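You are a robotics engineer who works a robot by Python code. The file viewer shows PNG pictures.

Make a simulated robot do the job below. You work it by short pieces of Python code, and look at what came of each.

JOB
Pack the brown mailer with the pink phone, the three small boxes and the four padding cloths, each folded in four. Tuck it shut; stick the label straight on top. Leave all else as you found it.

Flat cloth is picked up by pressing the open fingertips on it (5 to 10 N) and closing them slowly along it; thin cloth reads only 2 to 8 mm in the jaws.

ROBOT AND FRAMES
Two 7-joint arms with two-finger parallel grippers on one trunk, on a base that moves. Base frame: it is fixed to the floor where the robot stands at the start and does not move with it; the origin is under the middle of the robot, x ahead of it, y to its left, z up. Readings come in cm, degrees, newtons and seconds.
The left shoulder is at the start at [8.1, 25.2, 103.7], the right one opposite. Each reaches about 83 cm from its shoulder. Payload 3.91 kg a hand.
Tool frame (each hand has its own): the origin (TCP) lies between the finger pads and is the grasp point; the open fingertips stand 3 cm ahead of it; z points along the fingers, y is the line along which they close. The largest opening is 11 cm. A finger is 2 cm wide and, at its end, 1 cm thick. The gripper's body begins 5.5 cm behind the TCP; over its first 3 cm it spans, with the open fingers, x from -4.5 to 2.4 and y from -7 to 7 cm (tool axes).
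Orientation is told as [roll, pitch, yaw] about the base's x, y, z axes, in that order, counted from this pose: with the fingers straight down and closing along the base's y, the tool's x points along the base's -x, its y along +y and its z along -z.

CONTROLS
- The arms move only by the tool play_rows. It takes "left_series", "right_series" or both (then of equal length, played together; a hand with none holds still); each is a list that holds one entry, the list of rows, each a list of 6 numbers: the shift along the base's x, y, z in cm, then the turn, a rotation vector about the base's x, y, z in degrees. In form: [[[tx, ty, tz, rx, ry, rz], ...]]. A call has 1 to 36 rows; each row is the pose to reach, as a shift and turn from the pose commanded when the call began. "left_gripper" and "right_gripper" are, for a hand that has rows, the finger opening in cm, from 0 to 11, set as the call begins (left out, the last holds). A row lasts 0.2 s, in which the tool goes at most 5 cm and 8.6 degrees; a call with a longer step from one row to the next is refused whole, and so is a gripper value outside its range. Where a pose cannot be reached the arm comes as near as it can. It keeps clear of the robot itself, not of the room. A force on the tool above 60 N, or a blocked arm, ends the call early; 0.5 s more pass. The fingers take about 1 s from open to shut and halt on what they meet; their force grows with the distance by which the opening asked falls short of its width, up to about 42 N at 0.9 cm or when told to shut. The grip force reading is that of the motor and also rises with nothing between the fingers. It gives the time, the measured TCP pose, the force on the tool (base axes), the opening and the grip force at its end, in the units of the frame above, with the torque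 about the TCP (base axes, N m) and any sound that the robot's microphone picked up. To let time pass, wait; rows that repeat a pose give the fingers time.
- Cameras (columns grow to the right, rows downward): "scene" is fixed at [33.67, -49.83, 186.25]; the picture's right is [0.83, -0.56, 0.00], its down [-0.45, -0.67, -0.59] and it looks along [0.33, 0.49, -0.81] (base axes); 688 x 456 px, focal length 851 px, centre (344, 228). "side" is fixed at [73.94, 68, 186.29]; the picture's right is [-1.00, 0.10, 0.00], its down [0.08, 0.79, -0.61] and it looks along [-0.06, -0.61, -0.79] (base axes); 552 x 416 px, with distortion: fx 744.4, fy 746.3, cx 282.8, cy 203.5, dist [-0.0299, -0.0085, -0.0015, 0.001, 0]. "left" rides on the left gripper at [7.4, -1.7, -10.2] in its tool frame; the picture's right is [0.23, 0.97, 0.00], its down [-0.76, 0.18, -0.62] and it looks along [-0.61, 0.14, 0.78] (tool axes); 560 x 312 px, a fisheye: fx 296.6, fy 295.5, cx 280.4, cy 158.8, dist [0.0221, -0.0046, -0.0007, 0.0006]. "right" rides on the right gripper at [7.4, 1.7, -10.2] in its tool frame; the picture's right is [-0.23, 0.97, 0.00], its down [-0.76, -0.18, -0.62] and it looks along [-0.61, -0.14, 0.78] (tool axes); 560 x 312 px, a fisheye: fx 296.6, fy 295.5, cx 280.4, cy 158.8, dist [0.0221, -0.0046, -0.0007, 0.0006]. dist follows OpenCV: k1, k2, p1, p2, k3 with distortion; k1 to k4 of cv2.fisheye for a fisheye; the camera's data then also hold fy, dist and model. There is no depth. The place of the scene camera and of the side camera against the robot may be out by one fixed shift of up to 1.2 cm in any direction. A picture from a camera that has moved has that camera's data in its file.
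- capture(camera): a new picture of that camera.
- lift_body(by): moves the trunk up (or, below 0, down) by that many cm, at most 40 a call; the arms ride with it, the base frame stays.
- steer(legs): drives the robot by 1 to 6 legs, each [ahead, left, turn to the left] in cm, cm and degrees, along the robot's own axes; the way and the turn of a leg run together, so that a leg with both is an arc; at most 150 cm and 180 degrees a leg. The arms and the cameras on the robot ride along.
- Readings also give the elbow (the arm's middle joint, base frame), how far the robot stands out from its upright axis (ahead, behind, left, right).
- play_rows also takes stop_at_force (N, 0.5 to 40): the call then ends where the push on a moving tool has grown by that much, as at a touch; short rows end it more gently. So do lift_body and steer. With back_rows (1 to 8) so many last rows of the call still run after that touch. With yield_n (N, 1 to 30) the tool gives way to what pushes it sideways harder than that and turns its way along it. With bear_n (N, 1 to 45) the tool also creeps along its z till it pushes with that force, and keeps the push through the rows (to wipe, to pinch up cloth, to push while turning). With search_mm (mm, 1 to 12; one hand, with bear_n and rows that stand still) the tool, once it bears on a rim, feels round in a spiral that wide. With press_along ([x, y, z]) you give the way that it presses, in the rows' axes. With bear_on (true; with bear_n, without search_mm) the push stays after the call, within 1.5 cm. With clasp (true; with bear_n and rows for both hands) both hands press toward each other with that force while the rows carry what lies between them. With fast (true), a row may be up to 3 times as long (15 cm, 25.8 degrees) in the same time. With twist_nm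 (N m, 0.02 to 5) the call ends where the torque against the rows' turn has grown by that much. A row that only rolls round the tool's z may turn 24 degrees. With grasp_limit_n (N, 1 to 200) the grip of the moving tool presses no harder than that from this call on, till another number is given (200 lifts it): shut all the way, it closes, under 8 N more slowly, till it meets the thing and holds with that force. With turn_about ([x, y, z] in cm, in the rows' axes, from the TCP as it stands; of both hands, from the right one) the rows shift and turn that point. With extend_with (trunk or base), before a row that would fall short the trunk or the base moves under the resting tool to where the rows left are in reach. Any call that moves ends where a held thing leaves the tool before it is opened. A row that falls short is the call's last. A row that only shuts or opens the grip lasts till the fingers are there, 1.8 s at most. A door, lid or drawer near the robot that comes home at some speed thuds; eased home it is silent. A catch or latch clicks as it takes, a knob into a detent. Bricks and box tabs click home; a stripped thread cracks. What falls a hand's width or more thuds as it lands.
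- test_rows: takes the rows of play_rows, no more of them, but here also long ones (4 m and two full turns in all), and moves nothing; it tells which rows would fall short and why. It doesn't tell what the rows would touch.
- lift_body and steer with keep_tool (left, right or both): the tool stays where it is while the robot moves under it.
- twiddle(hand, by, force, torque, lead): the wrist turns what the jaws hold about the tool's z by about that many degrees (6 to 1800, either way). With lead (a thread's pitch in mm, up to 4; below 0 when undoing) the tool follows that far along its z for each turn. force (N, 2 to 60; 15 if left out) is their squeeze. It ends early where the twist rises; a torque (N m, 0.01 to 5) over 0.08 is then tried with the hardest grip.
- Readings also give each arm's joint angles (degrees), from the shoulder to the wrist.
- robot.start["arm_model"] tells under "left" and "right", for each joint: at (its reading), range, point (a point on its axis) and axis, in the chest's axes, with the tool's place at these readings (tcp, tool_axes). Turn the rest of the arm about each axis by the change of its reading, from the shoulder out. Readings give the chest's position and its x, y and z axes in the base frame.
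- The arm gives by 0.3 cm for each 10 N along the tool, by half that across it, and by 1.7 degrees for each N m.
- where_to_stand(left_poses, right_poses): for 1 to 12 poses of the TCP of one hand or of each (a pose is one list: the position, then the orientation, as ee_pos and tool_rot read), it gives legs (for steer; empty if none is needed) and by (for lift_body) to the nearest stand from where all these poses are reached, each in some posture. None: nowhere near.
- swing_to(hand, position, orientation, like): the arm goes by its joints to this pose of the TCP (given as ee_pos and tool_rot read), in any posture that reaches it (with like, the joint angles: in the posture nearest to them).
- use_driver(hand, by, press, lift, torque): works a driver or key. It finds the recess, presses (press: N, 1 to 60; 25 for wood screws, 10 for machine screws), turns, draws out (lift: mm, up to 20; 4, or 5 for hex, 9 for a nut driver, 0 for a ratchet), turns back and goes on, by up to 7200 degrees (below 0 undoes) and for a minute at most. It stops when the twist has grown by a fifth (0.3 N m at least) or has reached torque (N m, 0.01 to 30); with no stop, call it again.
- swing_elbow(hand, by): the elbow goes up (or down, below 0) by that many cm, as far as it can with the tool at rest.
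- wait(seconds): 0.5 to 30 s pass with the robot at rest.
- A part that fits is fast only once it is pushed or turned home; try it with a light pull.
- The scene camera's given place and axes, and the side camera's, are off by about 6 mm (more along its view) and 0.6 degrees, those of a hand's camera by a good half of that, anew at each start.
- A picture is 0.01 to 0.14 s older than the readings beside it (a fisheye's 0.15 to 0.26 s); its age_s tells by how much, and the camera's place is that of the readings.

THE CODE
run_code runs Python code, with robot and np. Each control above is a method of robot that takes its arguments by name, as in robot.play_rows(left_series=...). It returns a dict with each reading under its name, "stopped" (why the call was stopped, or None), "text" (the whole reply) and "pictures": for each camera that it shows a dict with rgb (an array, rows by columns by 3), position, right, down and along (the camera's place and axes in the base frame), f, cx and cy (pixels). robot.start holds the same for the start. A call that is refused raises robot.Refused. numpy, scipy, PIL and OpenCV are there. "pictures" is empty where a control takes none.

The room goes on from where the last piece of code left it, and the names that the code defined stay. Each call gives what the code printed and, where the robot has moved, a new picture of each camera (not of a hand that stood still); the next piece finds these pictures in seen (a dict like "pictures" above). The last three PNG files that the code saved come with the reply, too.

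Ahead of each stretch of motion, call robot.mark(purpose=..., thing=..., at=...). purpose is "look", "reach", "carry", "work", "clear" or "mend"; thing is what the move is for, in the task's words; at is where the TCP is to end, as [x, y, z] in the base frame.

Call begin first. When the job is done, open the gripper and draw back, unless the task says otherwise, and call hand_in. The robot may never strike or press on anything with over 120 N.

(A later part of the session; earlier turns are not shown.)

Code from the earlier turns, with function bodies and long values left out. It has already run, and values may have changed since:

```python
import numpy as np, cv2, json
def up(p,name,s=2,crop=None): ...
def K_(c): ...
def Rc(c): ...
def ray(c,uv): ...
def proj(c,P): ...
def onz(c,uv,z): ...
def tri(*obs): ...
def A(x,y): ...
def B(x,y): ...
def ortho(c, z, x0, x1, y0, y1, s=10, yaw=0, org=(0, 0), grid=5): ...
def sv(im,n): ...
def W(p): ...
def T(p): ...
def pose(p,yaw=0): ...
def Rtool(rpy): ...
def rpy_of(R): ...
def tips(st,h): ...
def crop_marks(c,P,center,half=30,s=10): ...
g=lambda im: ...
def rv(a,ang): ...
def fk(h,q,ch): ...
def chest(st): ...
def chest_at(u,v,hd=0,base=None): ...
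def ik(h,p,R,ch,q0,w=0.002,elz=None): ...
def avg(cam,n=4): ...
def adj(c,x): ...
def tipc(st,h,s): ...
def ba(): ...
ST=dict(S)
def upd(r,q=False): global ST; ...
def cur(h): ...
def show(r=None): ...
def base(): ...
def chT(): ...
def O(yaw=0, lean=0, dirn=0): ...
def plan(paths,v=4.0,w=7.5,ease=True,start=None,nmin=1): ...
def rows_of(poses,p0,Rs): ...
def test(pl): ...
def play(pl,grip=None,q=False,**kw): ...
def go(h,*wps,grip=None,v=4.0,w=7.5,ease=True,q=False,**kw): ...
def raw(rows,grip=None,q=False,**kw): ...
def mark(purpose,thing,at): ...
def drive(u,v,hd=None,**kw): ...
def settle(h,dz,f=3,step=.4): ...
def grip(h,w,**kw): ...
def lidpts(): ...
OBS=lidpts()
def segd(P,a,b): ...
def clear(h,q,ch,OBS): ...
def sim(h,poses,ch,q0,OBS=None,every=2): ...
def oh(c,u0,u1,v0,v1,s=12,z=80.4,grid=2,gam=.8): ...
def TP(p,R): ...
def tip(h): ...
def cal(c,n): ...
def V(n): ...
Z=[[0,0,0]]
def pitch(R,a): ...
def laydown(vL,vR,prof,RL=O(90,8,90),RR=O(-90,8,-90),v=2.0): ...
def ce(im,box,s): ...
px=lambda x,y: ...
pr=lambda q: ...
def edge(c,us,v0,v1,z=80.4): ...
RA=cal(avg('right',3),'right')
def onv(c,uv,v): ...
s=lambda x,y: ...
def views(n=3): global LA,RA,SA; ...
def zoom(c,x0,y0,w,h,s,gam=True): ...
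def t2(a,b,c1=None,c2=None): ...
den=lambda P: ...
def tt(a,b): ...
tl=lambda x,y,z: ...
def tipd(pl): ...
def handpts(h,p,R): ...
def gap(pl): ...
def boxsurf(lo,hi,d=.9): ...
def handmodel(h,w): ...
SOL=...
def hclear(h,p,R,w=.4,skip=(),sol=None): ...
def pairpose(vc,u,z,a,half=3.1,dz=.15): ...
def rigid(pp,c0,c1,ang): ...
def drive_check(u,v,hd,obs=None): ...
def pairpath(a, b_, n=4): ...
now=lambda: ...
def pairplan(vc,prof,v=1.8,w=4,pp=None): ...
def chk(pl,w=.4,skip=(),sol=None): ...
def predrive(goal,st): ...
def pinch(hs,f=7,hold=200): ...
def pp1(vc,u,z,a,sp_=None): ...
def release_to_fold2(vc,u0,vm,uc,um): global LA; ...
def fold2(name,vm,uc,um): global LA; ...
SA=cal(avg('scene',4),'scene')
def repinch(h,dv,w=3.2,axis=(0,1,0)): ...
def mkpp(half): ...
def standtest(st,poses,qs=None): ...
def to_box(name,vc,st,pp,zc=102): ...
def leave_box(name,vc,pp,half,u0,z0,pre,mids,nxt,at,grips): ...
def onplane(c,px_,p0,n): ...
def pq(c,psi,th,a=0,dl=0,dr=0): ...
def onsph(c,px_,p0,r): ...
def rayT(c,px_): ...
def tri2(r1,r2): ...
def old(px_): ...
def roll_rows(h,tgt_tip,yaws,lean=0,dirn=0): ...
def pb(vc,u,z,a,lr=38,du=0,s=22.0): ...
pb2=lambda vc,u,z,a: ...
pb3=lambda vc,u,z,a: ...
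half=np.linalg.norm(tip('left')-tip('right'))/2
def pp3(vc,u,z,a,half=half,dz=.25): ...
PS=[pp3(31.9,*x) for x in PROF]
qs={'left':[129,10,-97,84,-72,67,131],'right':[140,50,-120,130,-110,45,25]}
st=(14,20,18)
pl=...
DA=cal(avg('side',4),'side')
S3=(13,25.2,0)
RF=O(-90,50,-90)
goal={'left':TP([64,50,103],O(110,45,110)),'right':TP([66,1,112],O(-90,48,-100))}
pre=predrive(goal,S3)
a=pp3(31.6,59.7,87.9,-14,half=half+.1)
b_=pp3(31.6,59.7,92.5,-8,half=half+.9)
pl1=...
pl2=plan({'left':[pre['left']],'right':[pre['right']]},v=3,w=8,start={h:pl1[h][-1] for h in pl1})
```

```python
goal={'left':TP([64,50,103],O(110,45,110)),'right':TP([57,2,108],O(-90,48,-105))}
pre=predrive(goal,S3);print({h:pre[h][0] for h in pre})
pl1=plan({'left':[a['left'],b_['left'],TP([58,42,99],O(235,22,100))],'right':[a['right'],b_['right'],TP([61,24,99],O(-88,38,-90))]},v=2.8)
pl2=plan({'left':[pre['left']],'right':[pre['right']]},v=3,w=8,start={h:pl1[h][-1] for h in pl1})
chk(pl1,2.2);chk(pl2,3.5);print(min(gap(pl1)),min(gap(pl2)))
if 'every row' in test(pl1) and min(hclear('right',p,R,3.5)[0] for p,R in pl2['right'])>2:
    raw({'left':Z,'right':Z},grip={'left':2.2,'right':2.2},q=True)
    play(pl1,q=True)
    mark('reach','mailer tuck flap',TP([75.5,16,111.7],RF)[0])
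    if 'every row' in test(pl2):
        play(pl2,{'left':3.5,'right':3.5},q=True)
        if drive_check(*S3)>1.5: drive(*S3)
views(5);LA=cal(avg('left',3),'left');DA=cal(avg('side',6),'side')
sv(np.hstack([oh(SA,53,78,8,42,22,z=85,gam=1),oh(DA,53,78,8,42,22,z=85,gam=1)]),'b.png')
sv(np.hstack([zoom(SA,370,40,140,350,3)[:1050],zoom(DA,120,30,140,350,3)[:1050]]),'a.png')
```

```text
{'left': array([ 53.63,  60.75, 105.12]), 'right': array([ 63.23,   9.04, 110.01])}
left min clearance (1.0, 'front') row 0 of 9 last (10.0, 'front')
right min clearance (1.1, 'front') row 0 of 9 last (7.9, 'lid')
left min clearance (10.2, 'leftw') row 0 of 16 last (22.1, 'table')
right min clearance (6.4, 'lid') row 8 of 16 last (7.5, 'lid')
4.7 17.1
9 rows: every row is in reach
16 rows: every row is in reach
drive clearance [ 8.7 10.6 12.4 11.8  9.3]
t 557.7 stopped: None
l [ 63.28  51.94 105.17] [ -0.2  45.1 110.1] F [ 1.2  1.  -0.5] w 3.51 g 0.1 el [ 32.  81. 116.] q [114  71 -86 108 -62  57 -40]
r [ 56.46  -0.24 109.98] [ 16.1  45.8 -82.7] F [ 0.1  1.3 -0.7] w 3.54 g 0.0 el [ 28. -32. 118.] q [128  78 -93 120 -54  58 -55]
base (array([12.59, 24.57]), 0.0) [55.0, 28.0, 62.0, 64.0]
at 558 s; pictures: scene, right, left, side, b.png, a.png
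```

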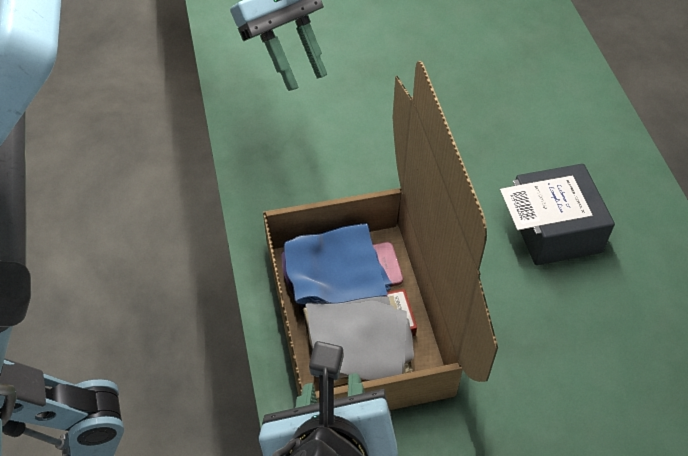

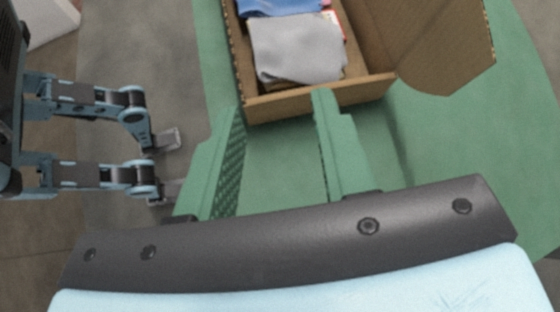

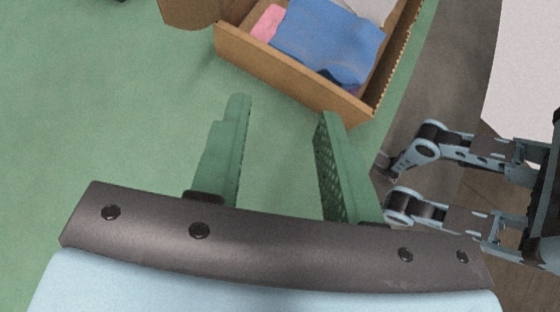

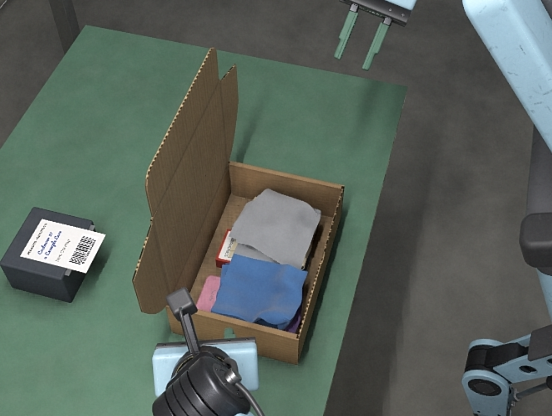

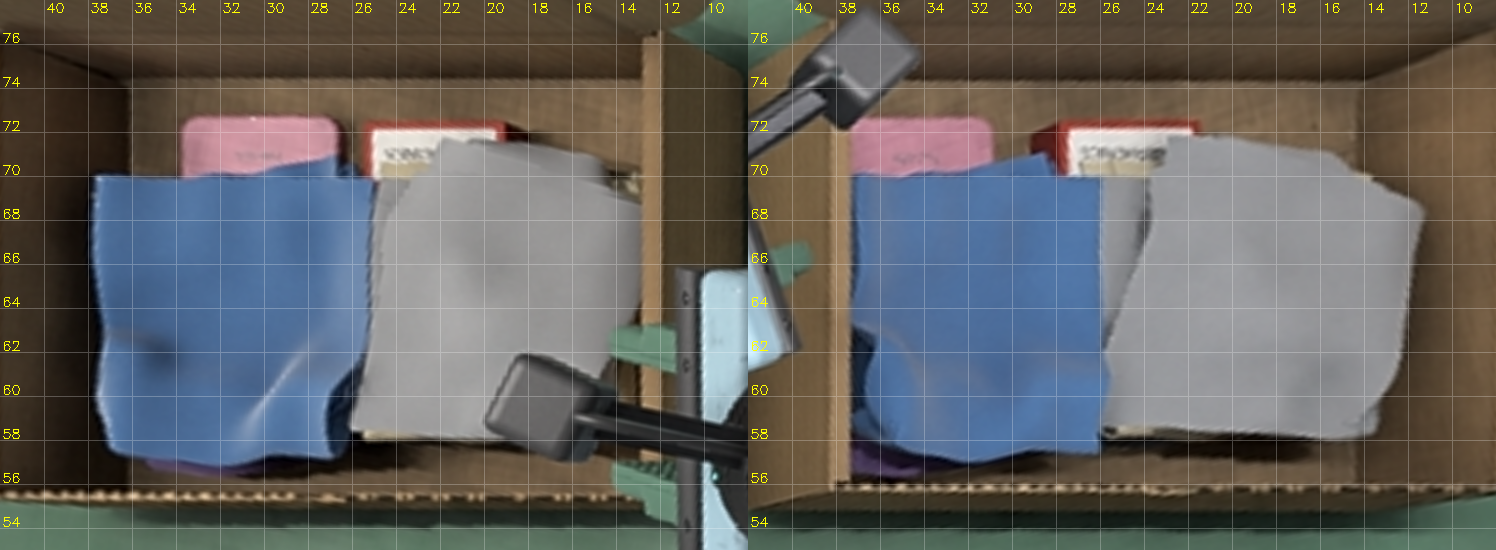

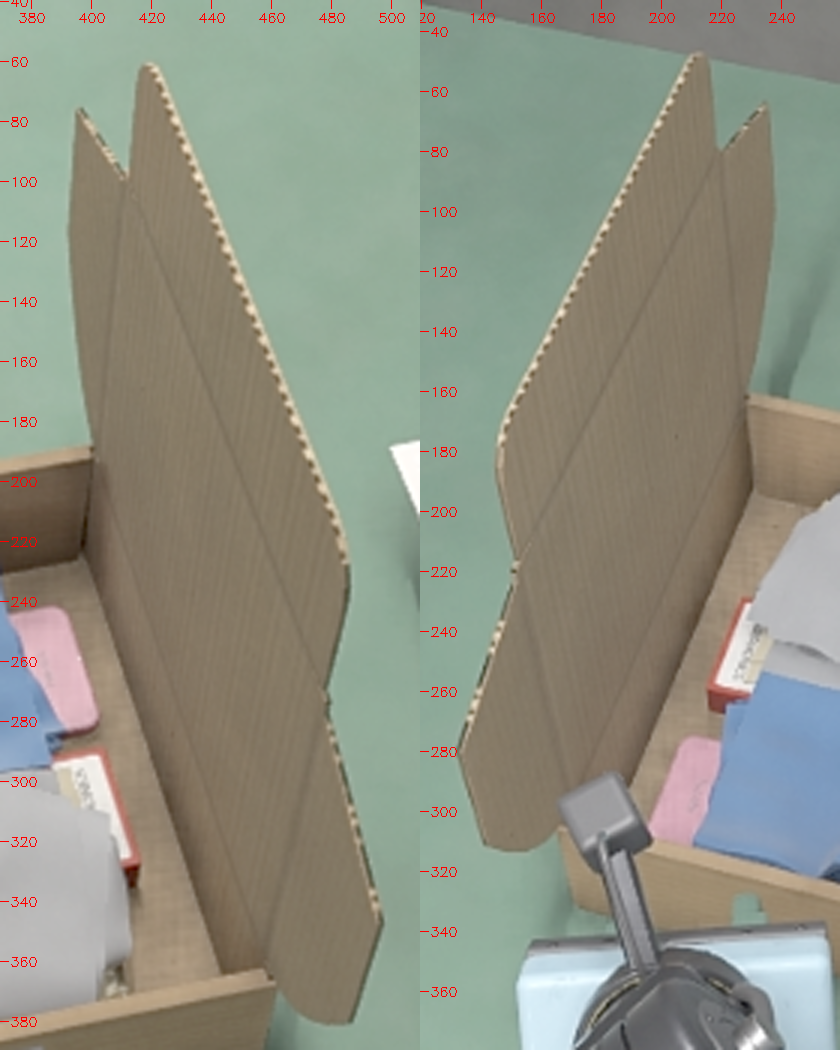

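```python
def projN(c,P):
    return np.array([proj(c,W(p)) for p in P])
def rect(c,O_,ex,ey,nx,ny,s=16,step=8,gam=.8,lab=None):
    # picture of the plane O_+x*ex+y*ey (x right, y down), nx by ny cm
    xs=np.arange(0,nx*s+step,step)/s;ys=np.arange(0,ny*s+step,step)/s
    P=np.array(O_)+xs[None,:,None]*np.array(ex)+ys[:,None,None]*np.array(ey)
    uv=projN(c,P.reshape(-1,3)).reshape(len(ys),len(xs),2).astype(np.float32)
    gx,gy=np.meshgrid(np.arange(int(nx*s))/step,np.arange(int(ny*s))/step)
    m=cv2.remap(uv,gx.astype(np.float32),gy.astype(np.float32),cv2.INTER_LINEAR)
    im=cv2.remap((255*(c['rgb']/255.)**gam).astype(np.uint8),m[...,0],m[...,1],cv2.INTER_CUBIC)
    ov=im.copy()
    for x in range(0,int(nx)+1,2): cv2.line(ov,(x*s,0),(x*s,im.shape[0]),(255,255,255),1)
    for y in range(0,int(ny)+1,2): cv2.line(ov,(0,y*s),(im.shape[1],y*s),(255,255,255),1)
    im=cv2.addWeighted(im,.8,ov,.2,0)
    if lab:
        for x in range(0,int(nx)+1,2): cv2.putText(im,'%g'%lab[0](x),(x*s+1,12),0,.4,(255,255,0),1)
        for y in range(2,int(ny)+1,2): cv2.putText(im,'%g'%lab[1](y),(1,y*s-2),0,.4,(255,255,0),1)
    return im
def rl_(c,u=75.3,v0=48,n=46): return rect(c,[u,v0,118],[0,-1,0],[0,0,-1],n,34,s=17,step=17,lab=(lambda x:v0-x,lambda y:118-y))
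sv(np.hstack([rl_(SA),rl_(DA)]),'a.png');sv(np.hstack([rl_(LA,75.3,48,24),rl_(RA,75.3,24,24)]),'b.png')
for a,b_ in(((411.5,101),(152.5,218)),((478,268),(219.5,80)),((395.5,77),(132.5,281)),((496.5,346),(235,64.5))): print(t2(a,b_,SA,DA))
```

```text
(array([ 75.6,  38.4, 108.5]), np.float64(0.12))
(array([ 75.5,  11.9, 109.1]), np.float64(0.09))
(array([ 75.7,  46.3, 105.3]), np.float64(0.08))
(array([ 75.6,   4.1, 105.5]), np.float64(0.01))
at 558 s; pictures: a.png, b.png
```

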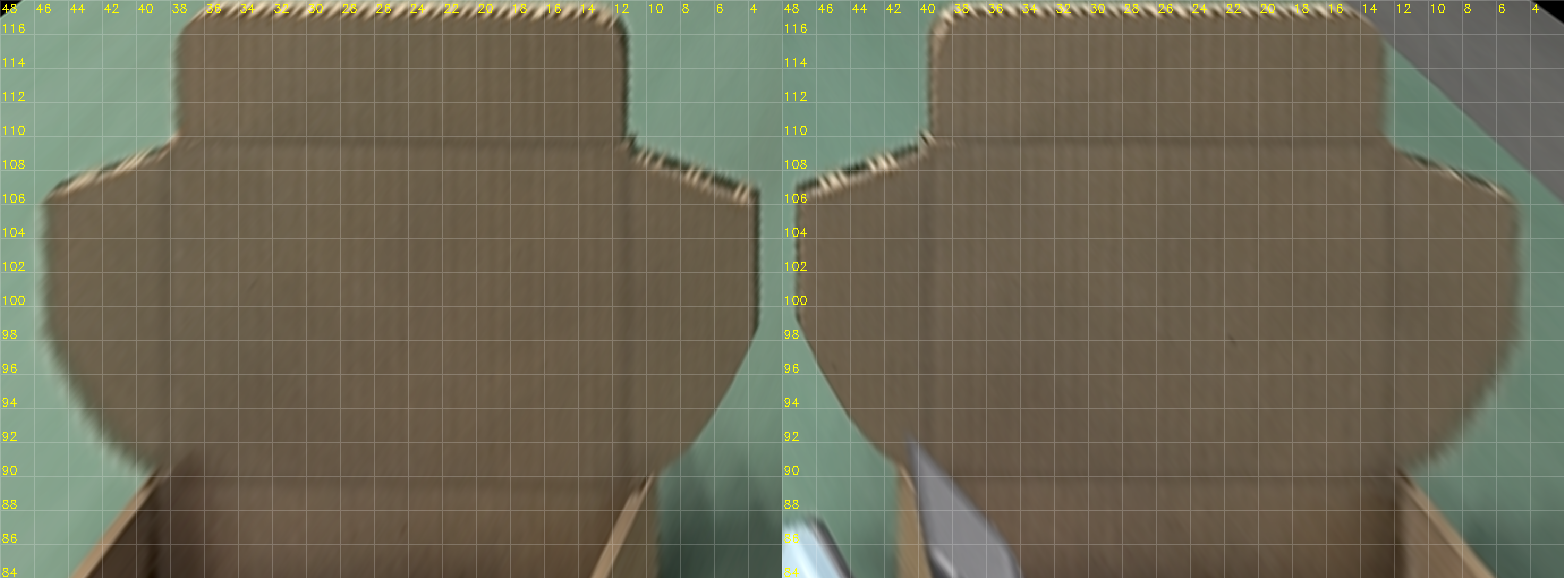

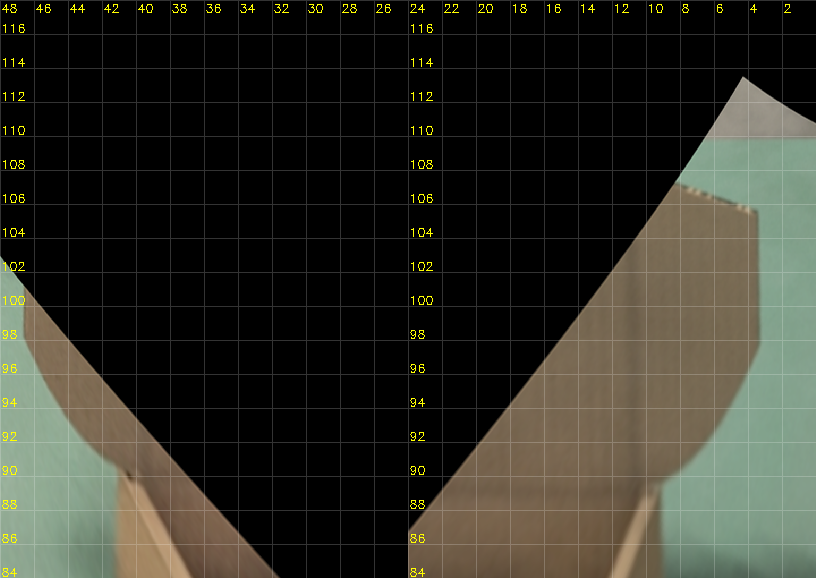

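```python
HG=np.array([75.7,0,88.8]);LL=19.8;VR,VL=11.7,38.7
def Rl(th): return rv([0,1,0],np.radians(-th))
def panels(th,be,ar,al):
    # name -> (origin, axes, lo, hi); local axes are those of the upright lid
    R=Rl(th);o={'lid':(HG,R,[-.2,VR,0],[.2,VL,LL]),'flap':(HG+R@[0,0,LL],R@Rl(be),[-.2,12,0],[.2,38.4,7.4])}
    for n,v_,s_,a in(('wr',VR,-1,ar),('wl',VL,1,al)):
        Rw=R@rv([0,0,1],np.radians(s_*a));c=HG+R@[0,v_,0]
        for i,(w_,z0,z1) in enumerate(((7.5,8,16.8),(5,3.5,17.9),(2.5,1,19))):
            o[n+str(i)]=(c,Rw,[-.2,min(0,s_*w_),z0],[.2,max(0,s_*w_),z1])
    for k in('front','leftw','rightw','back','table','printer'): o[k]=(np.zeros(3),np.eye(3),*SOL[k])
    return o
def pclear(h,p,R,w,cfg,skip=()):
    P=p+handmodel(h,w)@R.T;best=(99,'')
    for k,(o,A_,lo,hi) in panels(*cfg).items():
        if any(k.startswith(s) for s in skip): continue
        Q=(P-o)@A_;d=np.maximum(np.array(lo)-Q,Q-np.array(hi));dd=np.where((d<0).all(1),d.max(1),np.linalg.norm(np.maximum(d,0),axis=1)).min()
        if dd<best[0]: best=(round(float(dd),1),k)
    return best
def about(pose_,c,D): return (np.array(c)+D@(pose_[0]-np.array(c)),D@pose_[1])
RF=O(-90,50,-90);GF=TP([75.6,15,112.2],RF);CF=HG+[0,0,LL]
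PRE=TP(np.array([75.6,15,112.2])-7.5*RF[:,2],RF)
pl=plan({'right':[TP([66,5,115],O(-90,50,-97)),PRE]},v=3)
print([pclear('right',p,R,3.5,(0,0,0,0)) for p,R in pl['right']]);test(pl)
arc=[about(GF,CF,Rl(b)) for b in np.linspace(0,105,15)]
print([pclear('right',*x,.4,(0,b,0,0),('flap',)) for x,b in zip(arc,np.linspace(0,105,15))])
q=sim('right',pl['right']+[GF]+arc,chT(),ST['right_joint angles'],None,every=4)
```

```text
[(15.5, 'wr0'), (14.4, 'wr0'), (13.2, 'wr0'), (12.0, 'wr1'), (9.9, 'flap'), (7.6, 'flap'), (5.5, 'flap'), (3.9, 'flap'), (3.2, 'flap'), (3.1, 'flap')]
10 rows: every row is in reach
[(2.9, 'lid'), (2.9, 'lid'), (2.9, 'lid'), (2.8, 'lid'), (2.8, 'lid'), (2.8, 'lid'), (2.8, 'lid'), (2.8, 'lid'), (2.7, 'lid'), (2.7, 'lid'), (2.7, 'lid'), (2.7, 'lid'), (2.7, 'lid'), (2.5, 'lid'), (2.3, 'lid')]
0 [ 57.3  -0.  110.9] err 0.0 [128  76 -92 117 -53  59 -55] 
4 [ 65.2   2.5 116.8] err 0.0 [130  59 -90  94 -44  68 -56] 
8 [ 74.5   6.4 118.9] err 0.0 [129  37 -89  61 -40  81 -63] 
12 [ 74.9  12.7 114.1] err 0.0 [125  36 -90  71 -45  65 -64] 
16 [ 72.3  12.7 112.9] err 0.0 [124  49 -92  98 -64  37 -68] 
20 [ 70.6  12.7 110.6] err 0.0 [ 114   56  -90  112 -110   14  -53] 
24 [ 70.2  12.7 107.8] err 0.0 [  76   51  -58  112 -151    4  -57] 
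25 [ 70.4  12.7 107.1] err 0.0 [  70   49  -54  110 -156   -1  -62]
at 558 s; pictures: scene, side
```

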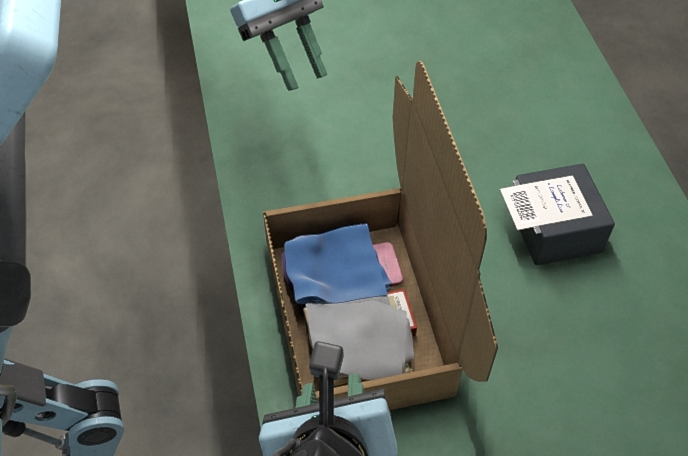

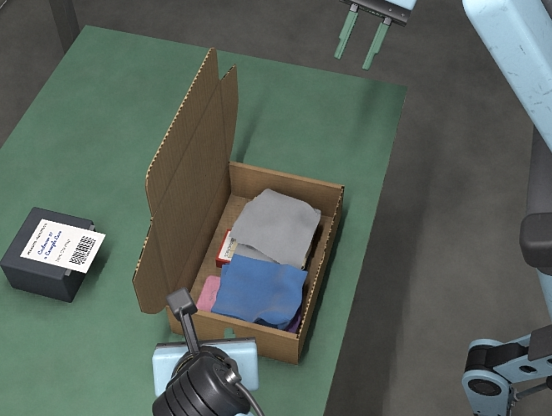

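```python
for ln,tp_ in((62,[75.6,15.2,112.4]),(70,[75.6,15.2,112.6]),(75,[75.6,15.2,112.8])):
    RF=O(-90,ln,-90);GF=TP(tp_,RF);bs=np.linspace(0,105,15);arc=[about(GF,CF,Rl(b)) for b in bs]
    print(ln,min(pclear('right',*x,.4,(0,b,0,0),('flap',)) for x,b in zip(arc,bs)))
    PRE=TP(np.array(tp_)-6.5*RF[:,2],RF);pl=plan({'right':[PRE]},v=3)
    q=np.array(ST['right_joint angles'],float)
    for p,R in pl['right']+[GF]: q,e=ik('right',p,R,chT(),q)
    sim('right',arc,chT(),q,None,every=4)
```

```text
62 (2.4, 'lid')
0 [ 75.6  12.6 113.8] err 0.0 [120  35 -87  64 -33  68 -68] 
4 [ 73.   12.6 113.1] err 0.0 [116  46 -84  88 -44  45 -84] 
8 [ 71.1  12.6 111.1] err 0.0 [ 105   53  -78  102  -53   25 -106] 
12 [ 70.5  12.6 108.5] err 0.0 [  79   50  -56  105  -53   19 -146] 
14 [ 70.7  12.6 107.2] err 0.0 [  65   43  -41  102  -51   25 -170] 
70 (1.8, 'wr0')
0 [ 75.6  12.4 113.6] err 0.0 [116  36 -85  65 -27  66 -73] 
4 [ 73.1  12.4 112.9] err 0.0 [110  46 -79  84 -35  48 -94] 
8 [ 71.3  12.4 111. ] err 0.0 [  98   51  -70   96  -40   34 -121] 
12 [ 70.7  12.4 108.5] err 0.0 [  79   48  -54   98  -41   31 -158] 
14 [ 70.9  12.4 107.2] err 0.0 [  67   40  -38   96  -49   38 -172] 
75 (1.1, 'wr0')
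0 [ 75.6  12.3 113.6] err 0.0 [113  37 -83  65 -23  65 -77] 
4 [ 73.1  12.3 112.9] err 0.0 [ 107   45  -77   82  -30   50 -100] 
8 [ 71.3  12.3 111. ] err 0.0 [  96   49  -68   92  -34   40 -128] 
12 [ 70.7  12.3 108.5] err 0.0 [  81   47  -54   94  -36   38 -162] 
14 [ 70.9  12.3 107.2] err 0.0 [  68   37  -35   92  -50   46 -172]
at 558 s; pictures: none, as the robot has not moved
```

```python
for ln,tp_ in((20,[75.6,17,112.0]),(32,[75.6,16,112.0])):
    RF=O(-90,ln,-90);GF=TP(tp_,RF);bs=np.linspace(0,105,15);arc=[about(GF,CF,Rl(b)) for b in bs]
    print(ln,min(pclear('right',*x,.4,(0,b,0,0),('flap',)) for x,b in zip(arc,bs)))
    PRE=TP(np.array(tp_)-6.5*RF[:,2],RF);pl=plan({'right':[TP([66,8,117],O(-90,ln+10,-100)),PRE]},v=3)
    print(min(pclear('right',p,R,3.5,(0,0,0,0)) for p,R in pl['right']))
    q=np.array(ST['right_joint angles'],float)
    for p,R in pl['right']+[GF]: q,e=ik('right',p,R,chT(),q)
    sim('right',arc,chT(),q,None,every=4)
    test({'right':pl['right']+[GF]+arc[1:]})
```

```text
20 (2.5, 'lid')
(1.8, 'flap')
0 [ 75.6  16.  114.8] err 0.0 [134  16 -97  52 -58  88 -52] 
4 [ 72.5  16.  113.9] err 0.0 [ 139   33 -102   95  -85   59  -31] 
8 [ 70.3  16.  111.6] err 0.0 [ 133   40 -103  119 -139   55    0] 
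12 [ 69.5  16.  108.5] err 1.6 [  39  -23   -2  124 -164   56 -121] 
14 [ 69.7  16.  106.9] err 0.0 [  34  -15   -8  119 -155   32 -128] 
26 rows: right hand would fall short: row 23, 24, 25, 26 (row 23: joint 5 at its end (1 is at the shoulder); short by 1.0 cm and 9.0 degrees; another posture of the arm reaches the last pose; with extend_with the robot looks for a place from which the rows are in reach)
32 (2.3, 'lid')
(1.3, 'flap')
0 [ 75.6  14.4 114.5] err 0.0 [131  23 -95  58 -52  81 -55] 
4 [ 72.6  14.4 113.7] err 0.0 [135  40 -99  95 -77  50 -43] 
8 [ 70.5  14.4 111.5] err 0.0 [ 125   49  -97  118 -134   39  -14] 
12 [ 69.8  14.4 108.5] err 0.0 [  57   31  -33  123 -164   41  -60] 
14 [ 70.   14.4 107. ] err 0.0 [  46   22  -26  117 -164   22  -82] 
26 rows: every row is in reach
at 558 s; pictures: scene, side
```

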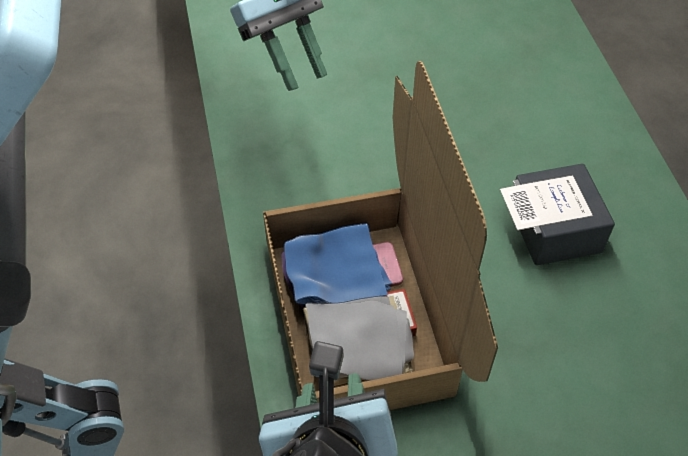

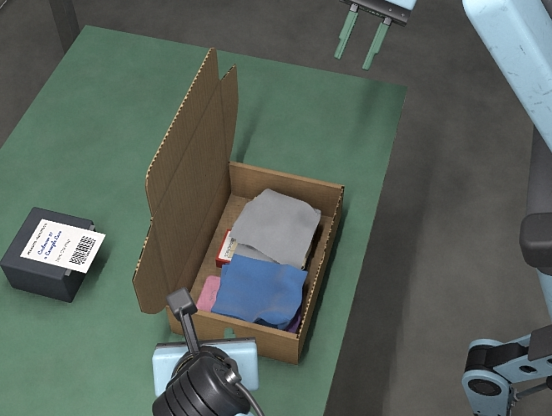

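```python
RF=O(-90,60,-90);tpF=np.array([75.6,15.2,112.4]);GF=TP(tpF,RF)
PRE=TP(tpF-6.3*RF[:,2],RF)
pl=plan({'right':[TP([67,5,115],O(-90,56,-97)),PRE]},v=3)
print(min(pclear('right',p,R,3.5,(0,0,0,0)) for p,R in pl['right']))
arc=[about(GF,CF,Rl(b)) for b in np.linspace(0,102,15)]
mark('reach','mailer tuck flap',GF[0])
if 'every row' in test({'right':pl['right']+[GF]+arc[1:]}): play(pl)
views(4)
im=RA['rgb'].copy()
sv(zoom(RA,150,0,260,220,4),'a.png')
for z in(116,114,112,110,108.6): print(z,proj(RA,W([75.6,11.5,z])).round(),proj(RA,W([75.6,16,z])).round())
print(proj(RA,W([75.6,3.7,105.5])).round())
```

```text
(2.3, 'flap')
25 rows: every row is in reach
t 560.0 stopped: None
  > right joints allow a turn about the tool's z of: [260.0, -110.0]
l [ 63.29  51.99 105.16] [ -0.2  45.1 110.1] F [ 1.1  1.1 -0.5] w 3.51 g 0.1 el [ 32.  81. 116.] q [114  71 -86 108 -62  57 -40]
r [ 75.6    7.24 117.01] [ -0.4  59.8 -90.5] F [-0.1  1.4 -1.1] w 3.54 g 0.1 el [ 47. -18. 120.] q [123  37 -86  59 -34  77 -68]
116 [271.  78.] [263.  21.]
114 [278.  98.] [270.  42.]
112 [284. 114.] [276.  61.]
110 [289. 128.] [281.  77.]
108.6 [293. 136.] [285.  87.]
[312. 245.]
at 560 s; pictures: scene, right, side, a.png
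```

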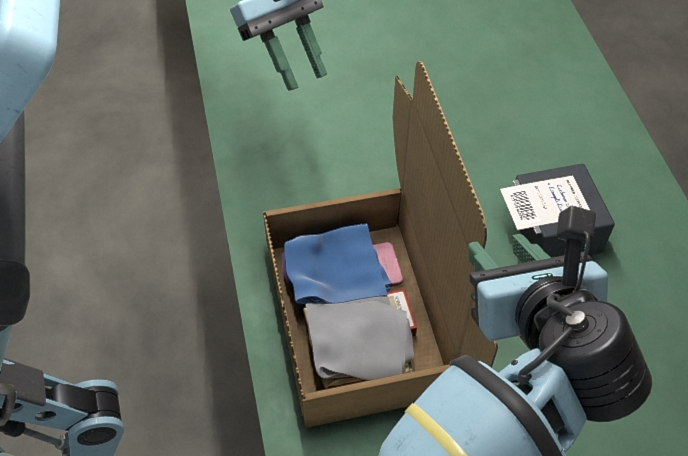

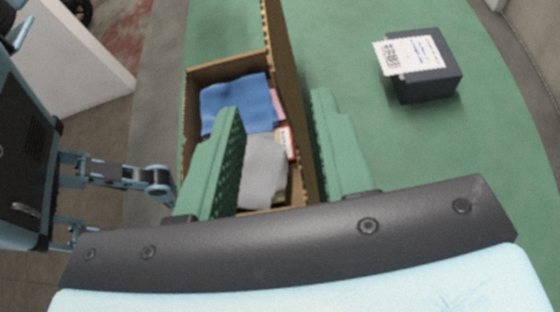

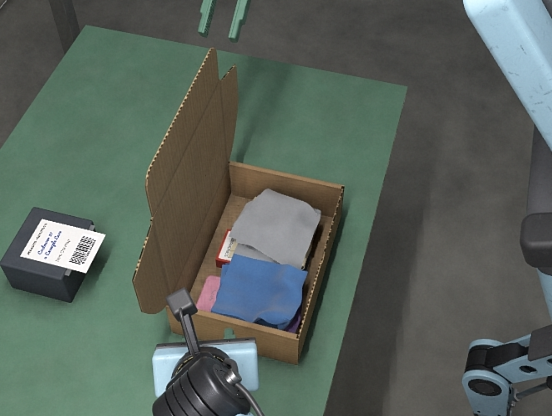

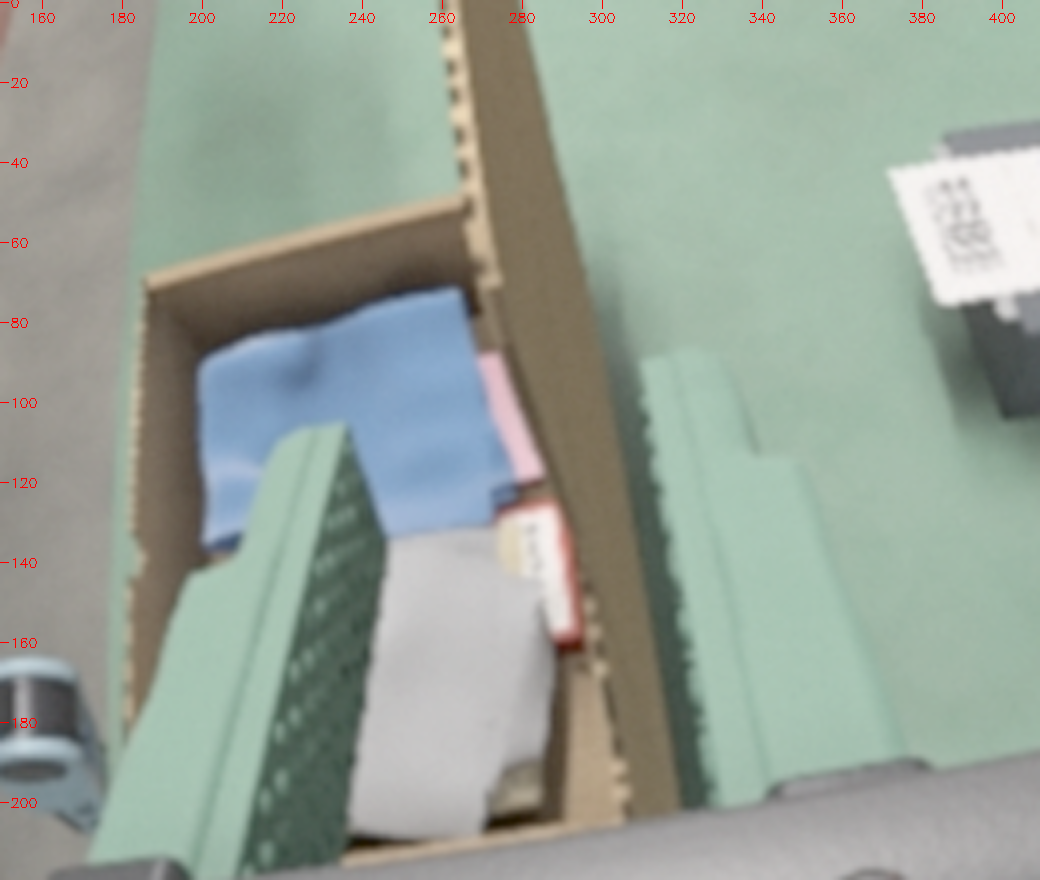

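```python
tpF=np.array([75.65,15.0,112.4]);GF=TP(tpF,RF);CF=np.array([75.65,0,108.6])
go('right',GF,v=2,grip=2.0,q=True)
raw({'right':Z*2},grip={'right':.1},grasp_limit_n=10,q=True);print(ST['right_width'],ST['right_grip_force'],T(ST['right_ft_force']),T(ST['right_ft_torque']))
def ease(n): 
    w_=np.ones(n);w_[0]=w_[-1]=.45;w_[1]=w_[-2]=.8;return np.cumsum(w_)/w_.sum()
arc=[about(GF,CF,Rl(100*s_)) for s_ in ease(17)]
mark('work','mailer tuck flap',arc[-1][0])
r=play({'right':arc},stop_at_force=8);print(T(ST['right_ft_torque']))
views(3);DA=cal(avg('side',3),'side')
```

```text
0.26 11.1 [-0.36  1.47 -1.1 ] [0.04 0.09 0.03]
t 567.2 stopped: None
  > right joints allow a turn about the tool's z of: [360.0, -20.0]
l [ 63.28  51.98 105.17] [ -0.2  45.1 110.1] F [ 1.2  1.  -0.6] w 3.51 g 0.1 el [ 32.  81. 116.] q [114  71 -86 108 -62  57 -40]
r [ 70.32  12.43 107.76] [ 94.8  -8.6 -30.1] F [-1.3  3.8 -0.1] w 0.26 g 11.1 el [ 37. -23. 100.] q [  69   47  -46  105  -53   19 -160]
[ 0.18  0.08 -0.19]
at 567 s; pictures: scene, right, side
```

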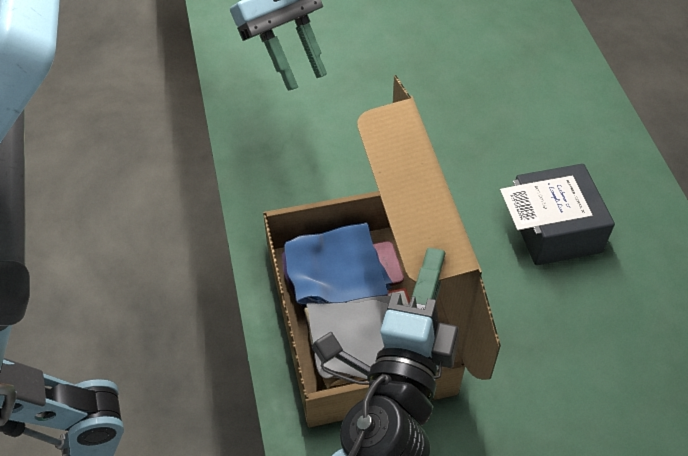

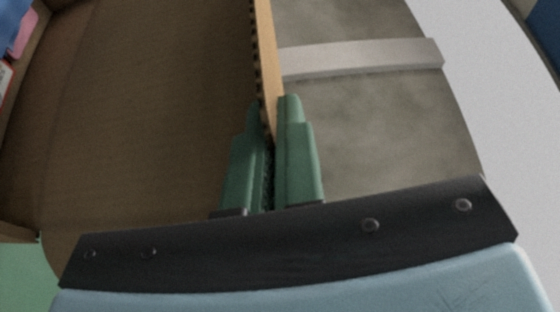

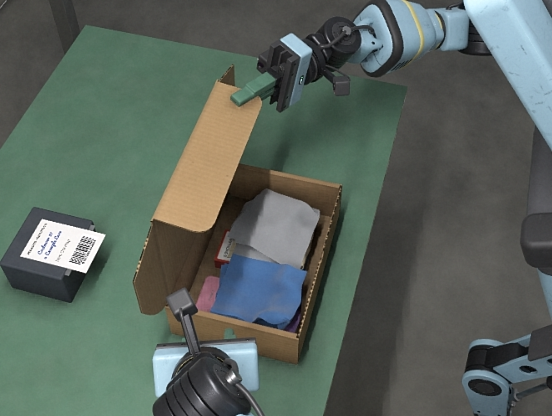

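```python
RA1=RA;SA1=SA;DA1=DA
p,R=cur('right');mark('clear','mailer tuck flap',p-6*R[:,2])
grip('right',4.0)
RA2=cal(avg('right',2),'right')
go('right',(p-3*R[:,2]+[0,0,.3],R),(p-6.5*R[:,2]+[0,0,.6],R),v=1.6)
views(4);DA=cal(avg('side',4),'side')
sv(np.vstack([RA2['rgb'],RA['rgb']]),'a.png')
sv(np.hstack([zoom(SA,340,40,170,350,3)[:1050],zoom(DA,120,30,170,350,3)[:1050]]),'b.png')
```

```text
grip 4.0 0.7
t 569.4 stopped: None
  > right joints allow a turn about the tool's z of: [360.0, -20.0]
l [ 63.29  51.95 105.17] [ -0.2  45.1 110. ] F [ 1.1  1.1 -0.5] w 3.51 g 0.0 el [ 32.  81. 116.] q [115  71 -86 108 -62  57 -40]
r [ 67.19   6.73 107.77] [ 95.   -8.6 -30.3] F [-0.2  2.8 -2.1] w 3.98 g 0.0 el [ 32. -25.  98.] q [  55   51  -29  110  -54   27 -159]
at 569 s; pictures: scene, right, side, a.png, b.png
```

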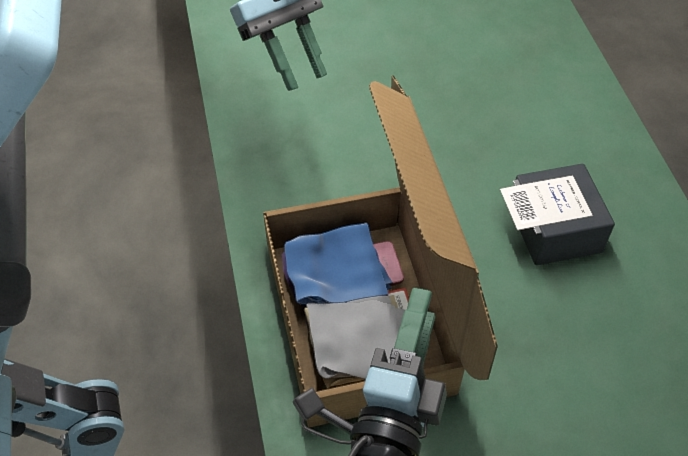

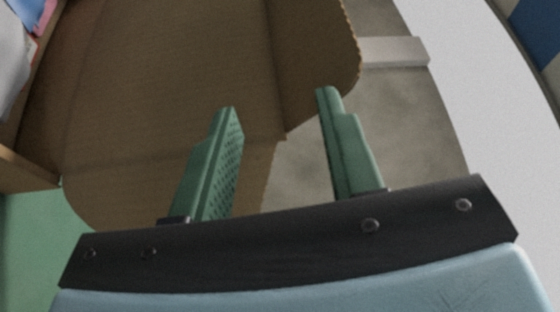

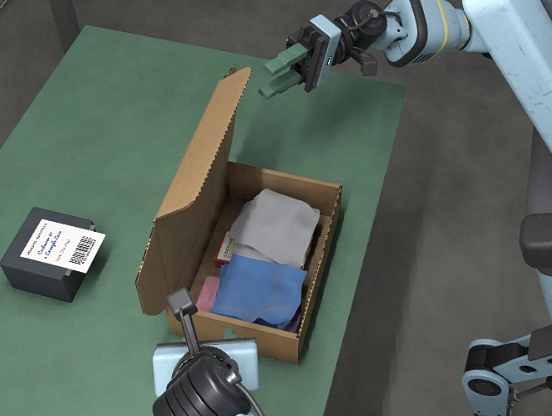

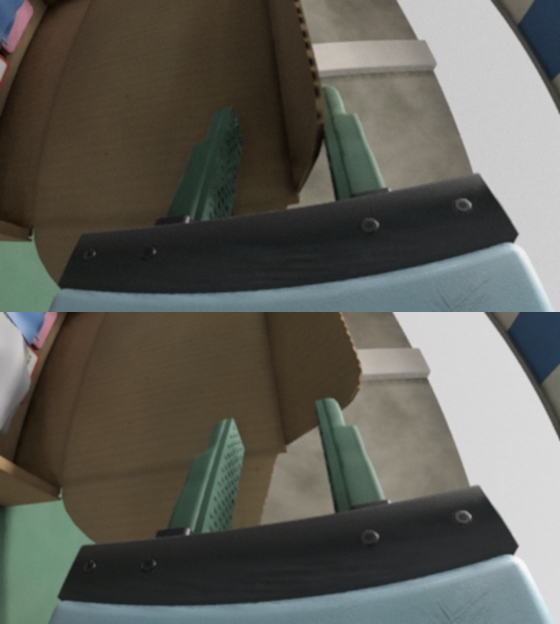

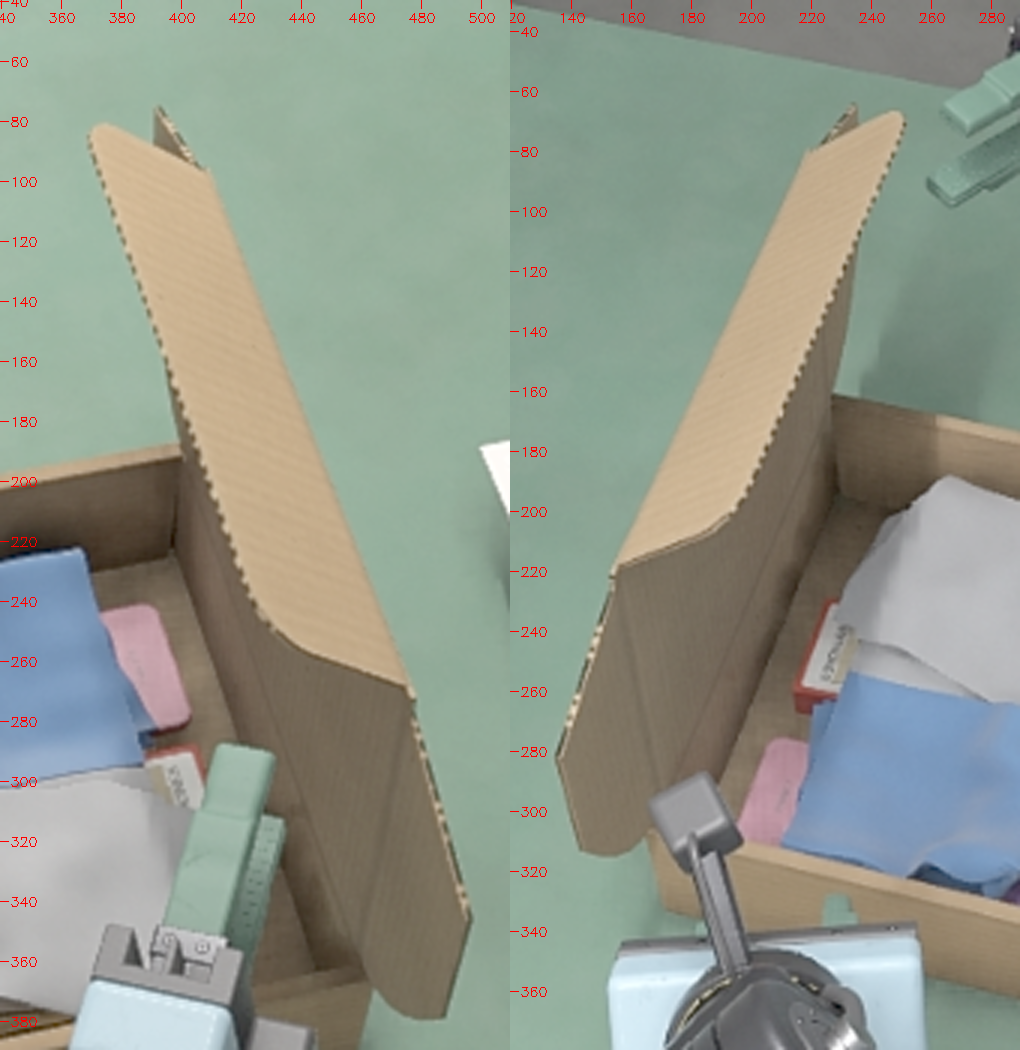

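```python
for n,a,b_ in(('Lnotch',(408,97),(154.5,219)),('Rnotch',(477,269),(219,80)),('Lw',(392.5,76),(135,282.5)),('Rw',(496,345),(234.5,64.5))): print(n,t2(a,b_,SA,DA))
BX=np.array([0.,0,0]);BA=0.   # box shift and turn (deg) about its middle
def bw(P): return rv([0,0,1],np.radians(BA))@(np.array(P,float)-[65.5,25.2,0])+[65.5,25.2,0]+BX
def outline(th,be,ar,al):
    R=Rl(th);L=[]
    f=lambda v,s,w=0:HG+R@[-w,v,s]
    L.append([f(VR,0),f(VR,LL),f(VL,LL),f(VL,0),f(VR,0)])
    Rf=R@Rl(be);c=HG+R@[0,0,LL]
    L.append([c+Rf@[0,v,s] for v,s in((12,0),(12,5.6),(12.6,6.8),(13.8,7.4),(36.6,7.4),(37.8,6.8),(38.4,5.6),(38.4,0))])
    for v_,s_,a in((VR,-1,ar),(VL,1,al)):
        Rw=R@rv([0,0,1],np.radians(s_*a));c=HG+R@[0,v_,0]
        L.append([c+Rw@[0,s_*w,s] for w,s in((0,19.7),(7.55,16.7),(7.55,9),(5.6,4.8),(3.2,1.8),(1.2,.5),(0,.3))])
    L.append([[75.7,10.3,88.9],[55.3,10.3,88.9],[55.3,40.1,88.9],[75.7,40.1,88.9]]);L.append([[75.7,11.4,88.9],[55.6,11.4,88.9],[55.6,39.0,88.9],[75.7,39.0,88.9]])
    return L
def overlay(c,cfg,x0,y0,w,h,s):
    im=zoom(c,x0,y0,w,h,s)
    for l in outline(*cfg):
        l=np.array(l,float);P=np.vstack([np.linspace(l[i],l[i+1],6) for i in range(len(l)-1)])
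        Q=np.array([proj(c,W(bw(p))) for p in P]);Q=((Q-[x0,y0]+.5)*s)
        if np.isfinite(Q).all() and abs(Q).max()<1e4: cv2.polylines(im,[Q.round().astype(np.int32)],False,(0,255,255),1,cv2.LINE_AA)
    return im
BX=np.array([.15,-.15,0]);BA=.9
sv(np.hstack([overlay(SA,(1,55,0,0),250,50,260,390,2.6)[:1010],overlay(DA,(1,55,0,0),120,0,240,390,2.6)[:1010]]),'a.png')
```

```text
Lnotch (array([ 75.2,  38.8, 109. ]), np.float64(0.07))
Rnotch (array([ 75.5,  11.9, 109.1]), np.float64(0.01))
Lw (array([ 75.3,  46.5, 105.4]), np.float64(0.05))
Rw (array([ 75.7,   4.2, 105.6]), np.float64(0.05))
at 569 s; pictures: a.png
```

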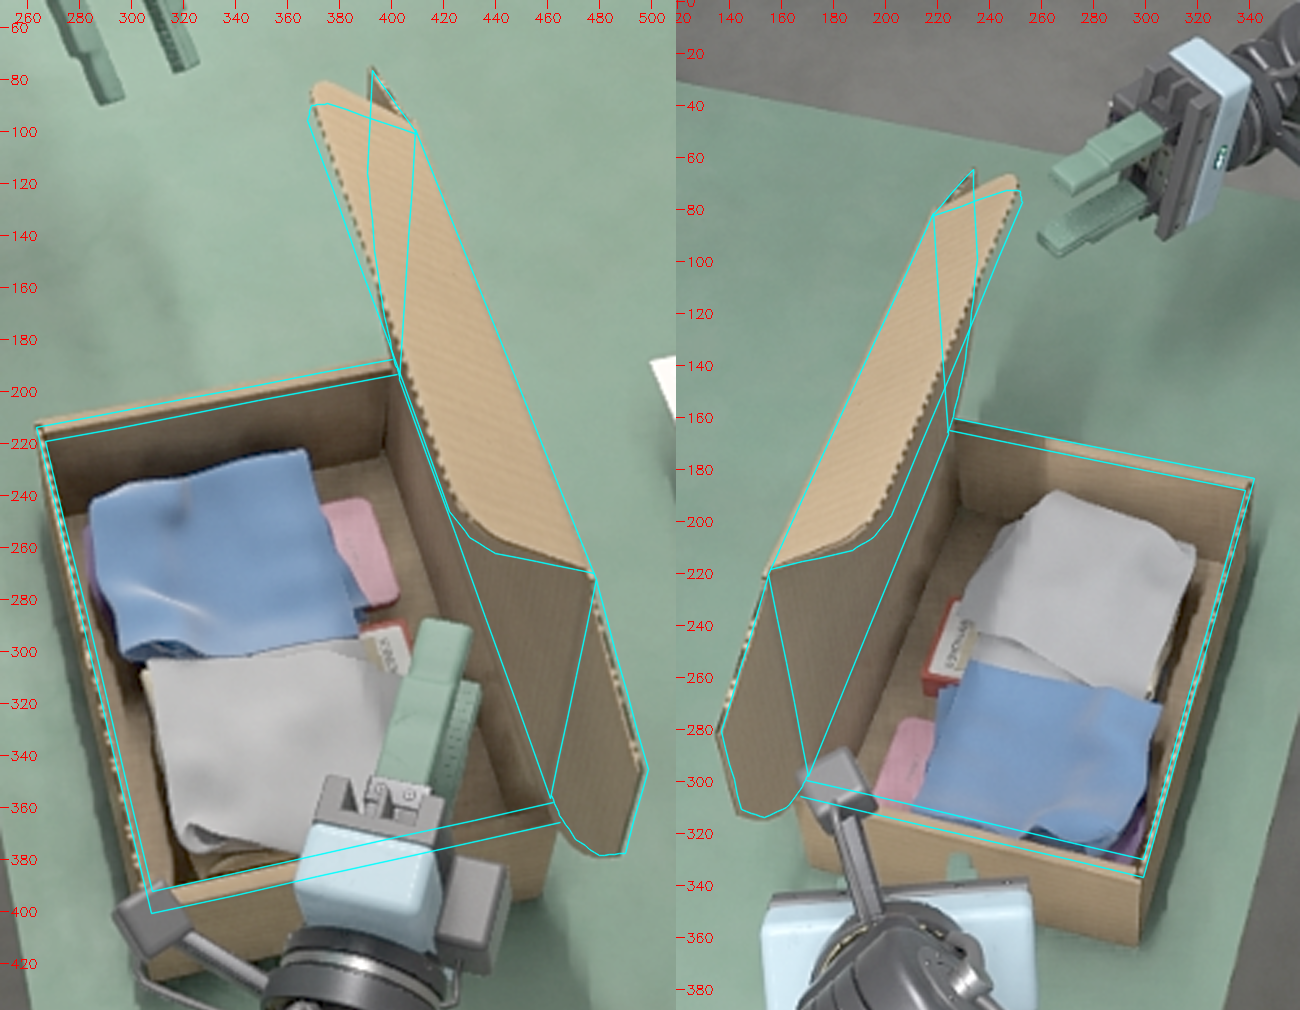

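```python
print(T(ST['right_ft_torque']))
BE=47
def wingpose(h,al,th,uc,vc,ln=40,s=13.8,w=4.8):
    sg=1 if h=='left' else -1
    R0=O(90*sg,ln,90*sg);p0=TP([uc,vc+sg*w,88.8+s],R0)
    p1=about(p0,[uc,vc,0],rv([0,0,1],np.radians(sg*al)))
    return about(p1,[uc,0,88.8],Rl(th))
CR={'left':(75.3,38.7),'right':(75.7,11.4)}
for ln in(40,50):
    print('lean',ln)
    for h in CR:
        seq=[(a,0) for a in np.linspace(0,98,8)]+[(98,t) for t in np.linspace(0,50,6)[1:]]
        P=[wingpose(h,a,t,*CR[h],ln=ln) for a,t in seq]
        print(h,[pclear(h,*p,.3,(t,BE,a,a),('wr','wl')) for p,(a,t) in zip(P,seq)][::2])
        q0=[120,40,-90,70,-45,65,-60]
        sim(h,P,chT(),q0,None,every=3)
    print(gap({h:[wingpose(h,a,t,*CR[h],ln=ln) for a,t in seq] for h in CR}))
```

```text
[ 0.32 -0.05 -0.17]
lean 40
left [(4.1, 'lid'), (4.2, 'lid'), (4.3, 'lid'), (4.1, 'flap'), (3.5, 'flap'), (3.4, 'flap'), (2.4, 'front')]
0 [ 75.3  45.4 104.9] err 0.0 [120  38 -94  64 -49  75 -69] 
3 [ 70.8  43.7 104.9] err 0.0 [ 131   51 -106  104  -83   45    3] 
6 [ 68.6  39.4 104.9] err 0.0 [ 133   39 -106  116 -118   68   79] 
9 [ 63.5  37.8 101.6] err 0.0 [ 127   31 -113  131 -149   91  117] 
12 [58.7 37.8 94. ] err 2.7 [ 128    1 -147  128 -164  115  161] 
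right [(4.4, 'lid'), (4.3, 'lid'), (4.1, 'lid'), (3.9, 'lid'), (3.2, 'flap'), (3.2, 'flap'), (2.0, 'front')]
0 [ 75.7   4.7 104.9] err 0.0 [120  38 -94  63 -49  75 -69] 
3 [ 71.2   6.4 104.9] err 0.0 [ 131   51 -107  103  -82   45    3] 
6 [ 69.   10.7 104.9] err 0.0 [ 133   39 -106  115 -118   68   78] 
9 [ 63.9  12.3 101.6] err 0.0 [ 128   31 -113  130 -149   91  116] 
12 [59.1 12.3 94. ] err 2.6 [ 128    1 -147  127 -164  115  161] 
[35.6, 35.3, 34.3, 32.7, 27.2, 20.9, 14.7, 8.6, 8.6, 8.6, 8.6, 8.6, 8.6]
lean 50
left [(4.2, 'lid'), (4.3, 'lid'), (4.4, 'lid'), (4.4, 'lid'), (4.2, 'lid'), (4.2, 'lid'), (1.3, 'front')]
0 [ 75.3  45.8 104.5] err 0.0 [115  40 -89  63 -43  74 -74] 
3 [ 70.6  44.  104.5] err 0.0 [ 125   57 -103  108  -88   35    4] 
6 [ 68.2  39.4 104.5] err 0.0 [ 121   42  -96  122 -136   75   82] 
9 [ 63.3  37.7 101.2] err 0.0 [ 122   30 -114  132 -164   99  118] 
12 [58.7 37.7 93.5] err 6.5 [ 127   -1 -147  122 -164  115  160] 
right [(4.5, 'lid'), (4.4, 'lid'), (4.2, 'lid'), (4.1, 'lid'), (3.8, 'lid'), (3.8, 'lid'), (0.9, 'front')]
0 [ 75.7   4.3 104.5] err 0.0 [115  40 -89  62 -43  74 -74] 
3 [ 71.    6.1 104.5] err 0.0 [ 126   56 -103  107  -88   35    4] 
6 [ 68.6  10.7 104.5] err 0.0 [ 121   42  -96  121 -136   74   81] 
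9 [ 63.7  12.4 101.2] err 0.0 [ 121   30 -114  131 -164   99  118] 
12 [59.1 12.4 93.5] err 6.4 [ 127   -1 -147  121 -164  115  160] 
[36.0, 35.6, 34.6, 32.9, 28.5, 21.7, 14.9, 8.2, 8.2, 8.2, 8.2, 8.2, 8.2]
at 569 s; pictures: none, as the robot has not moved
```

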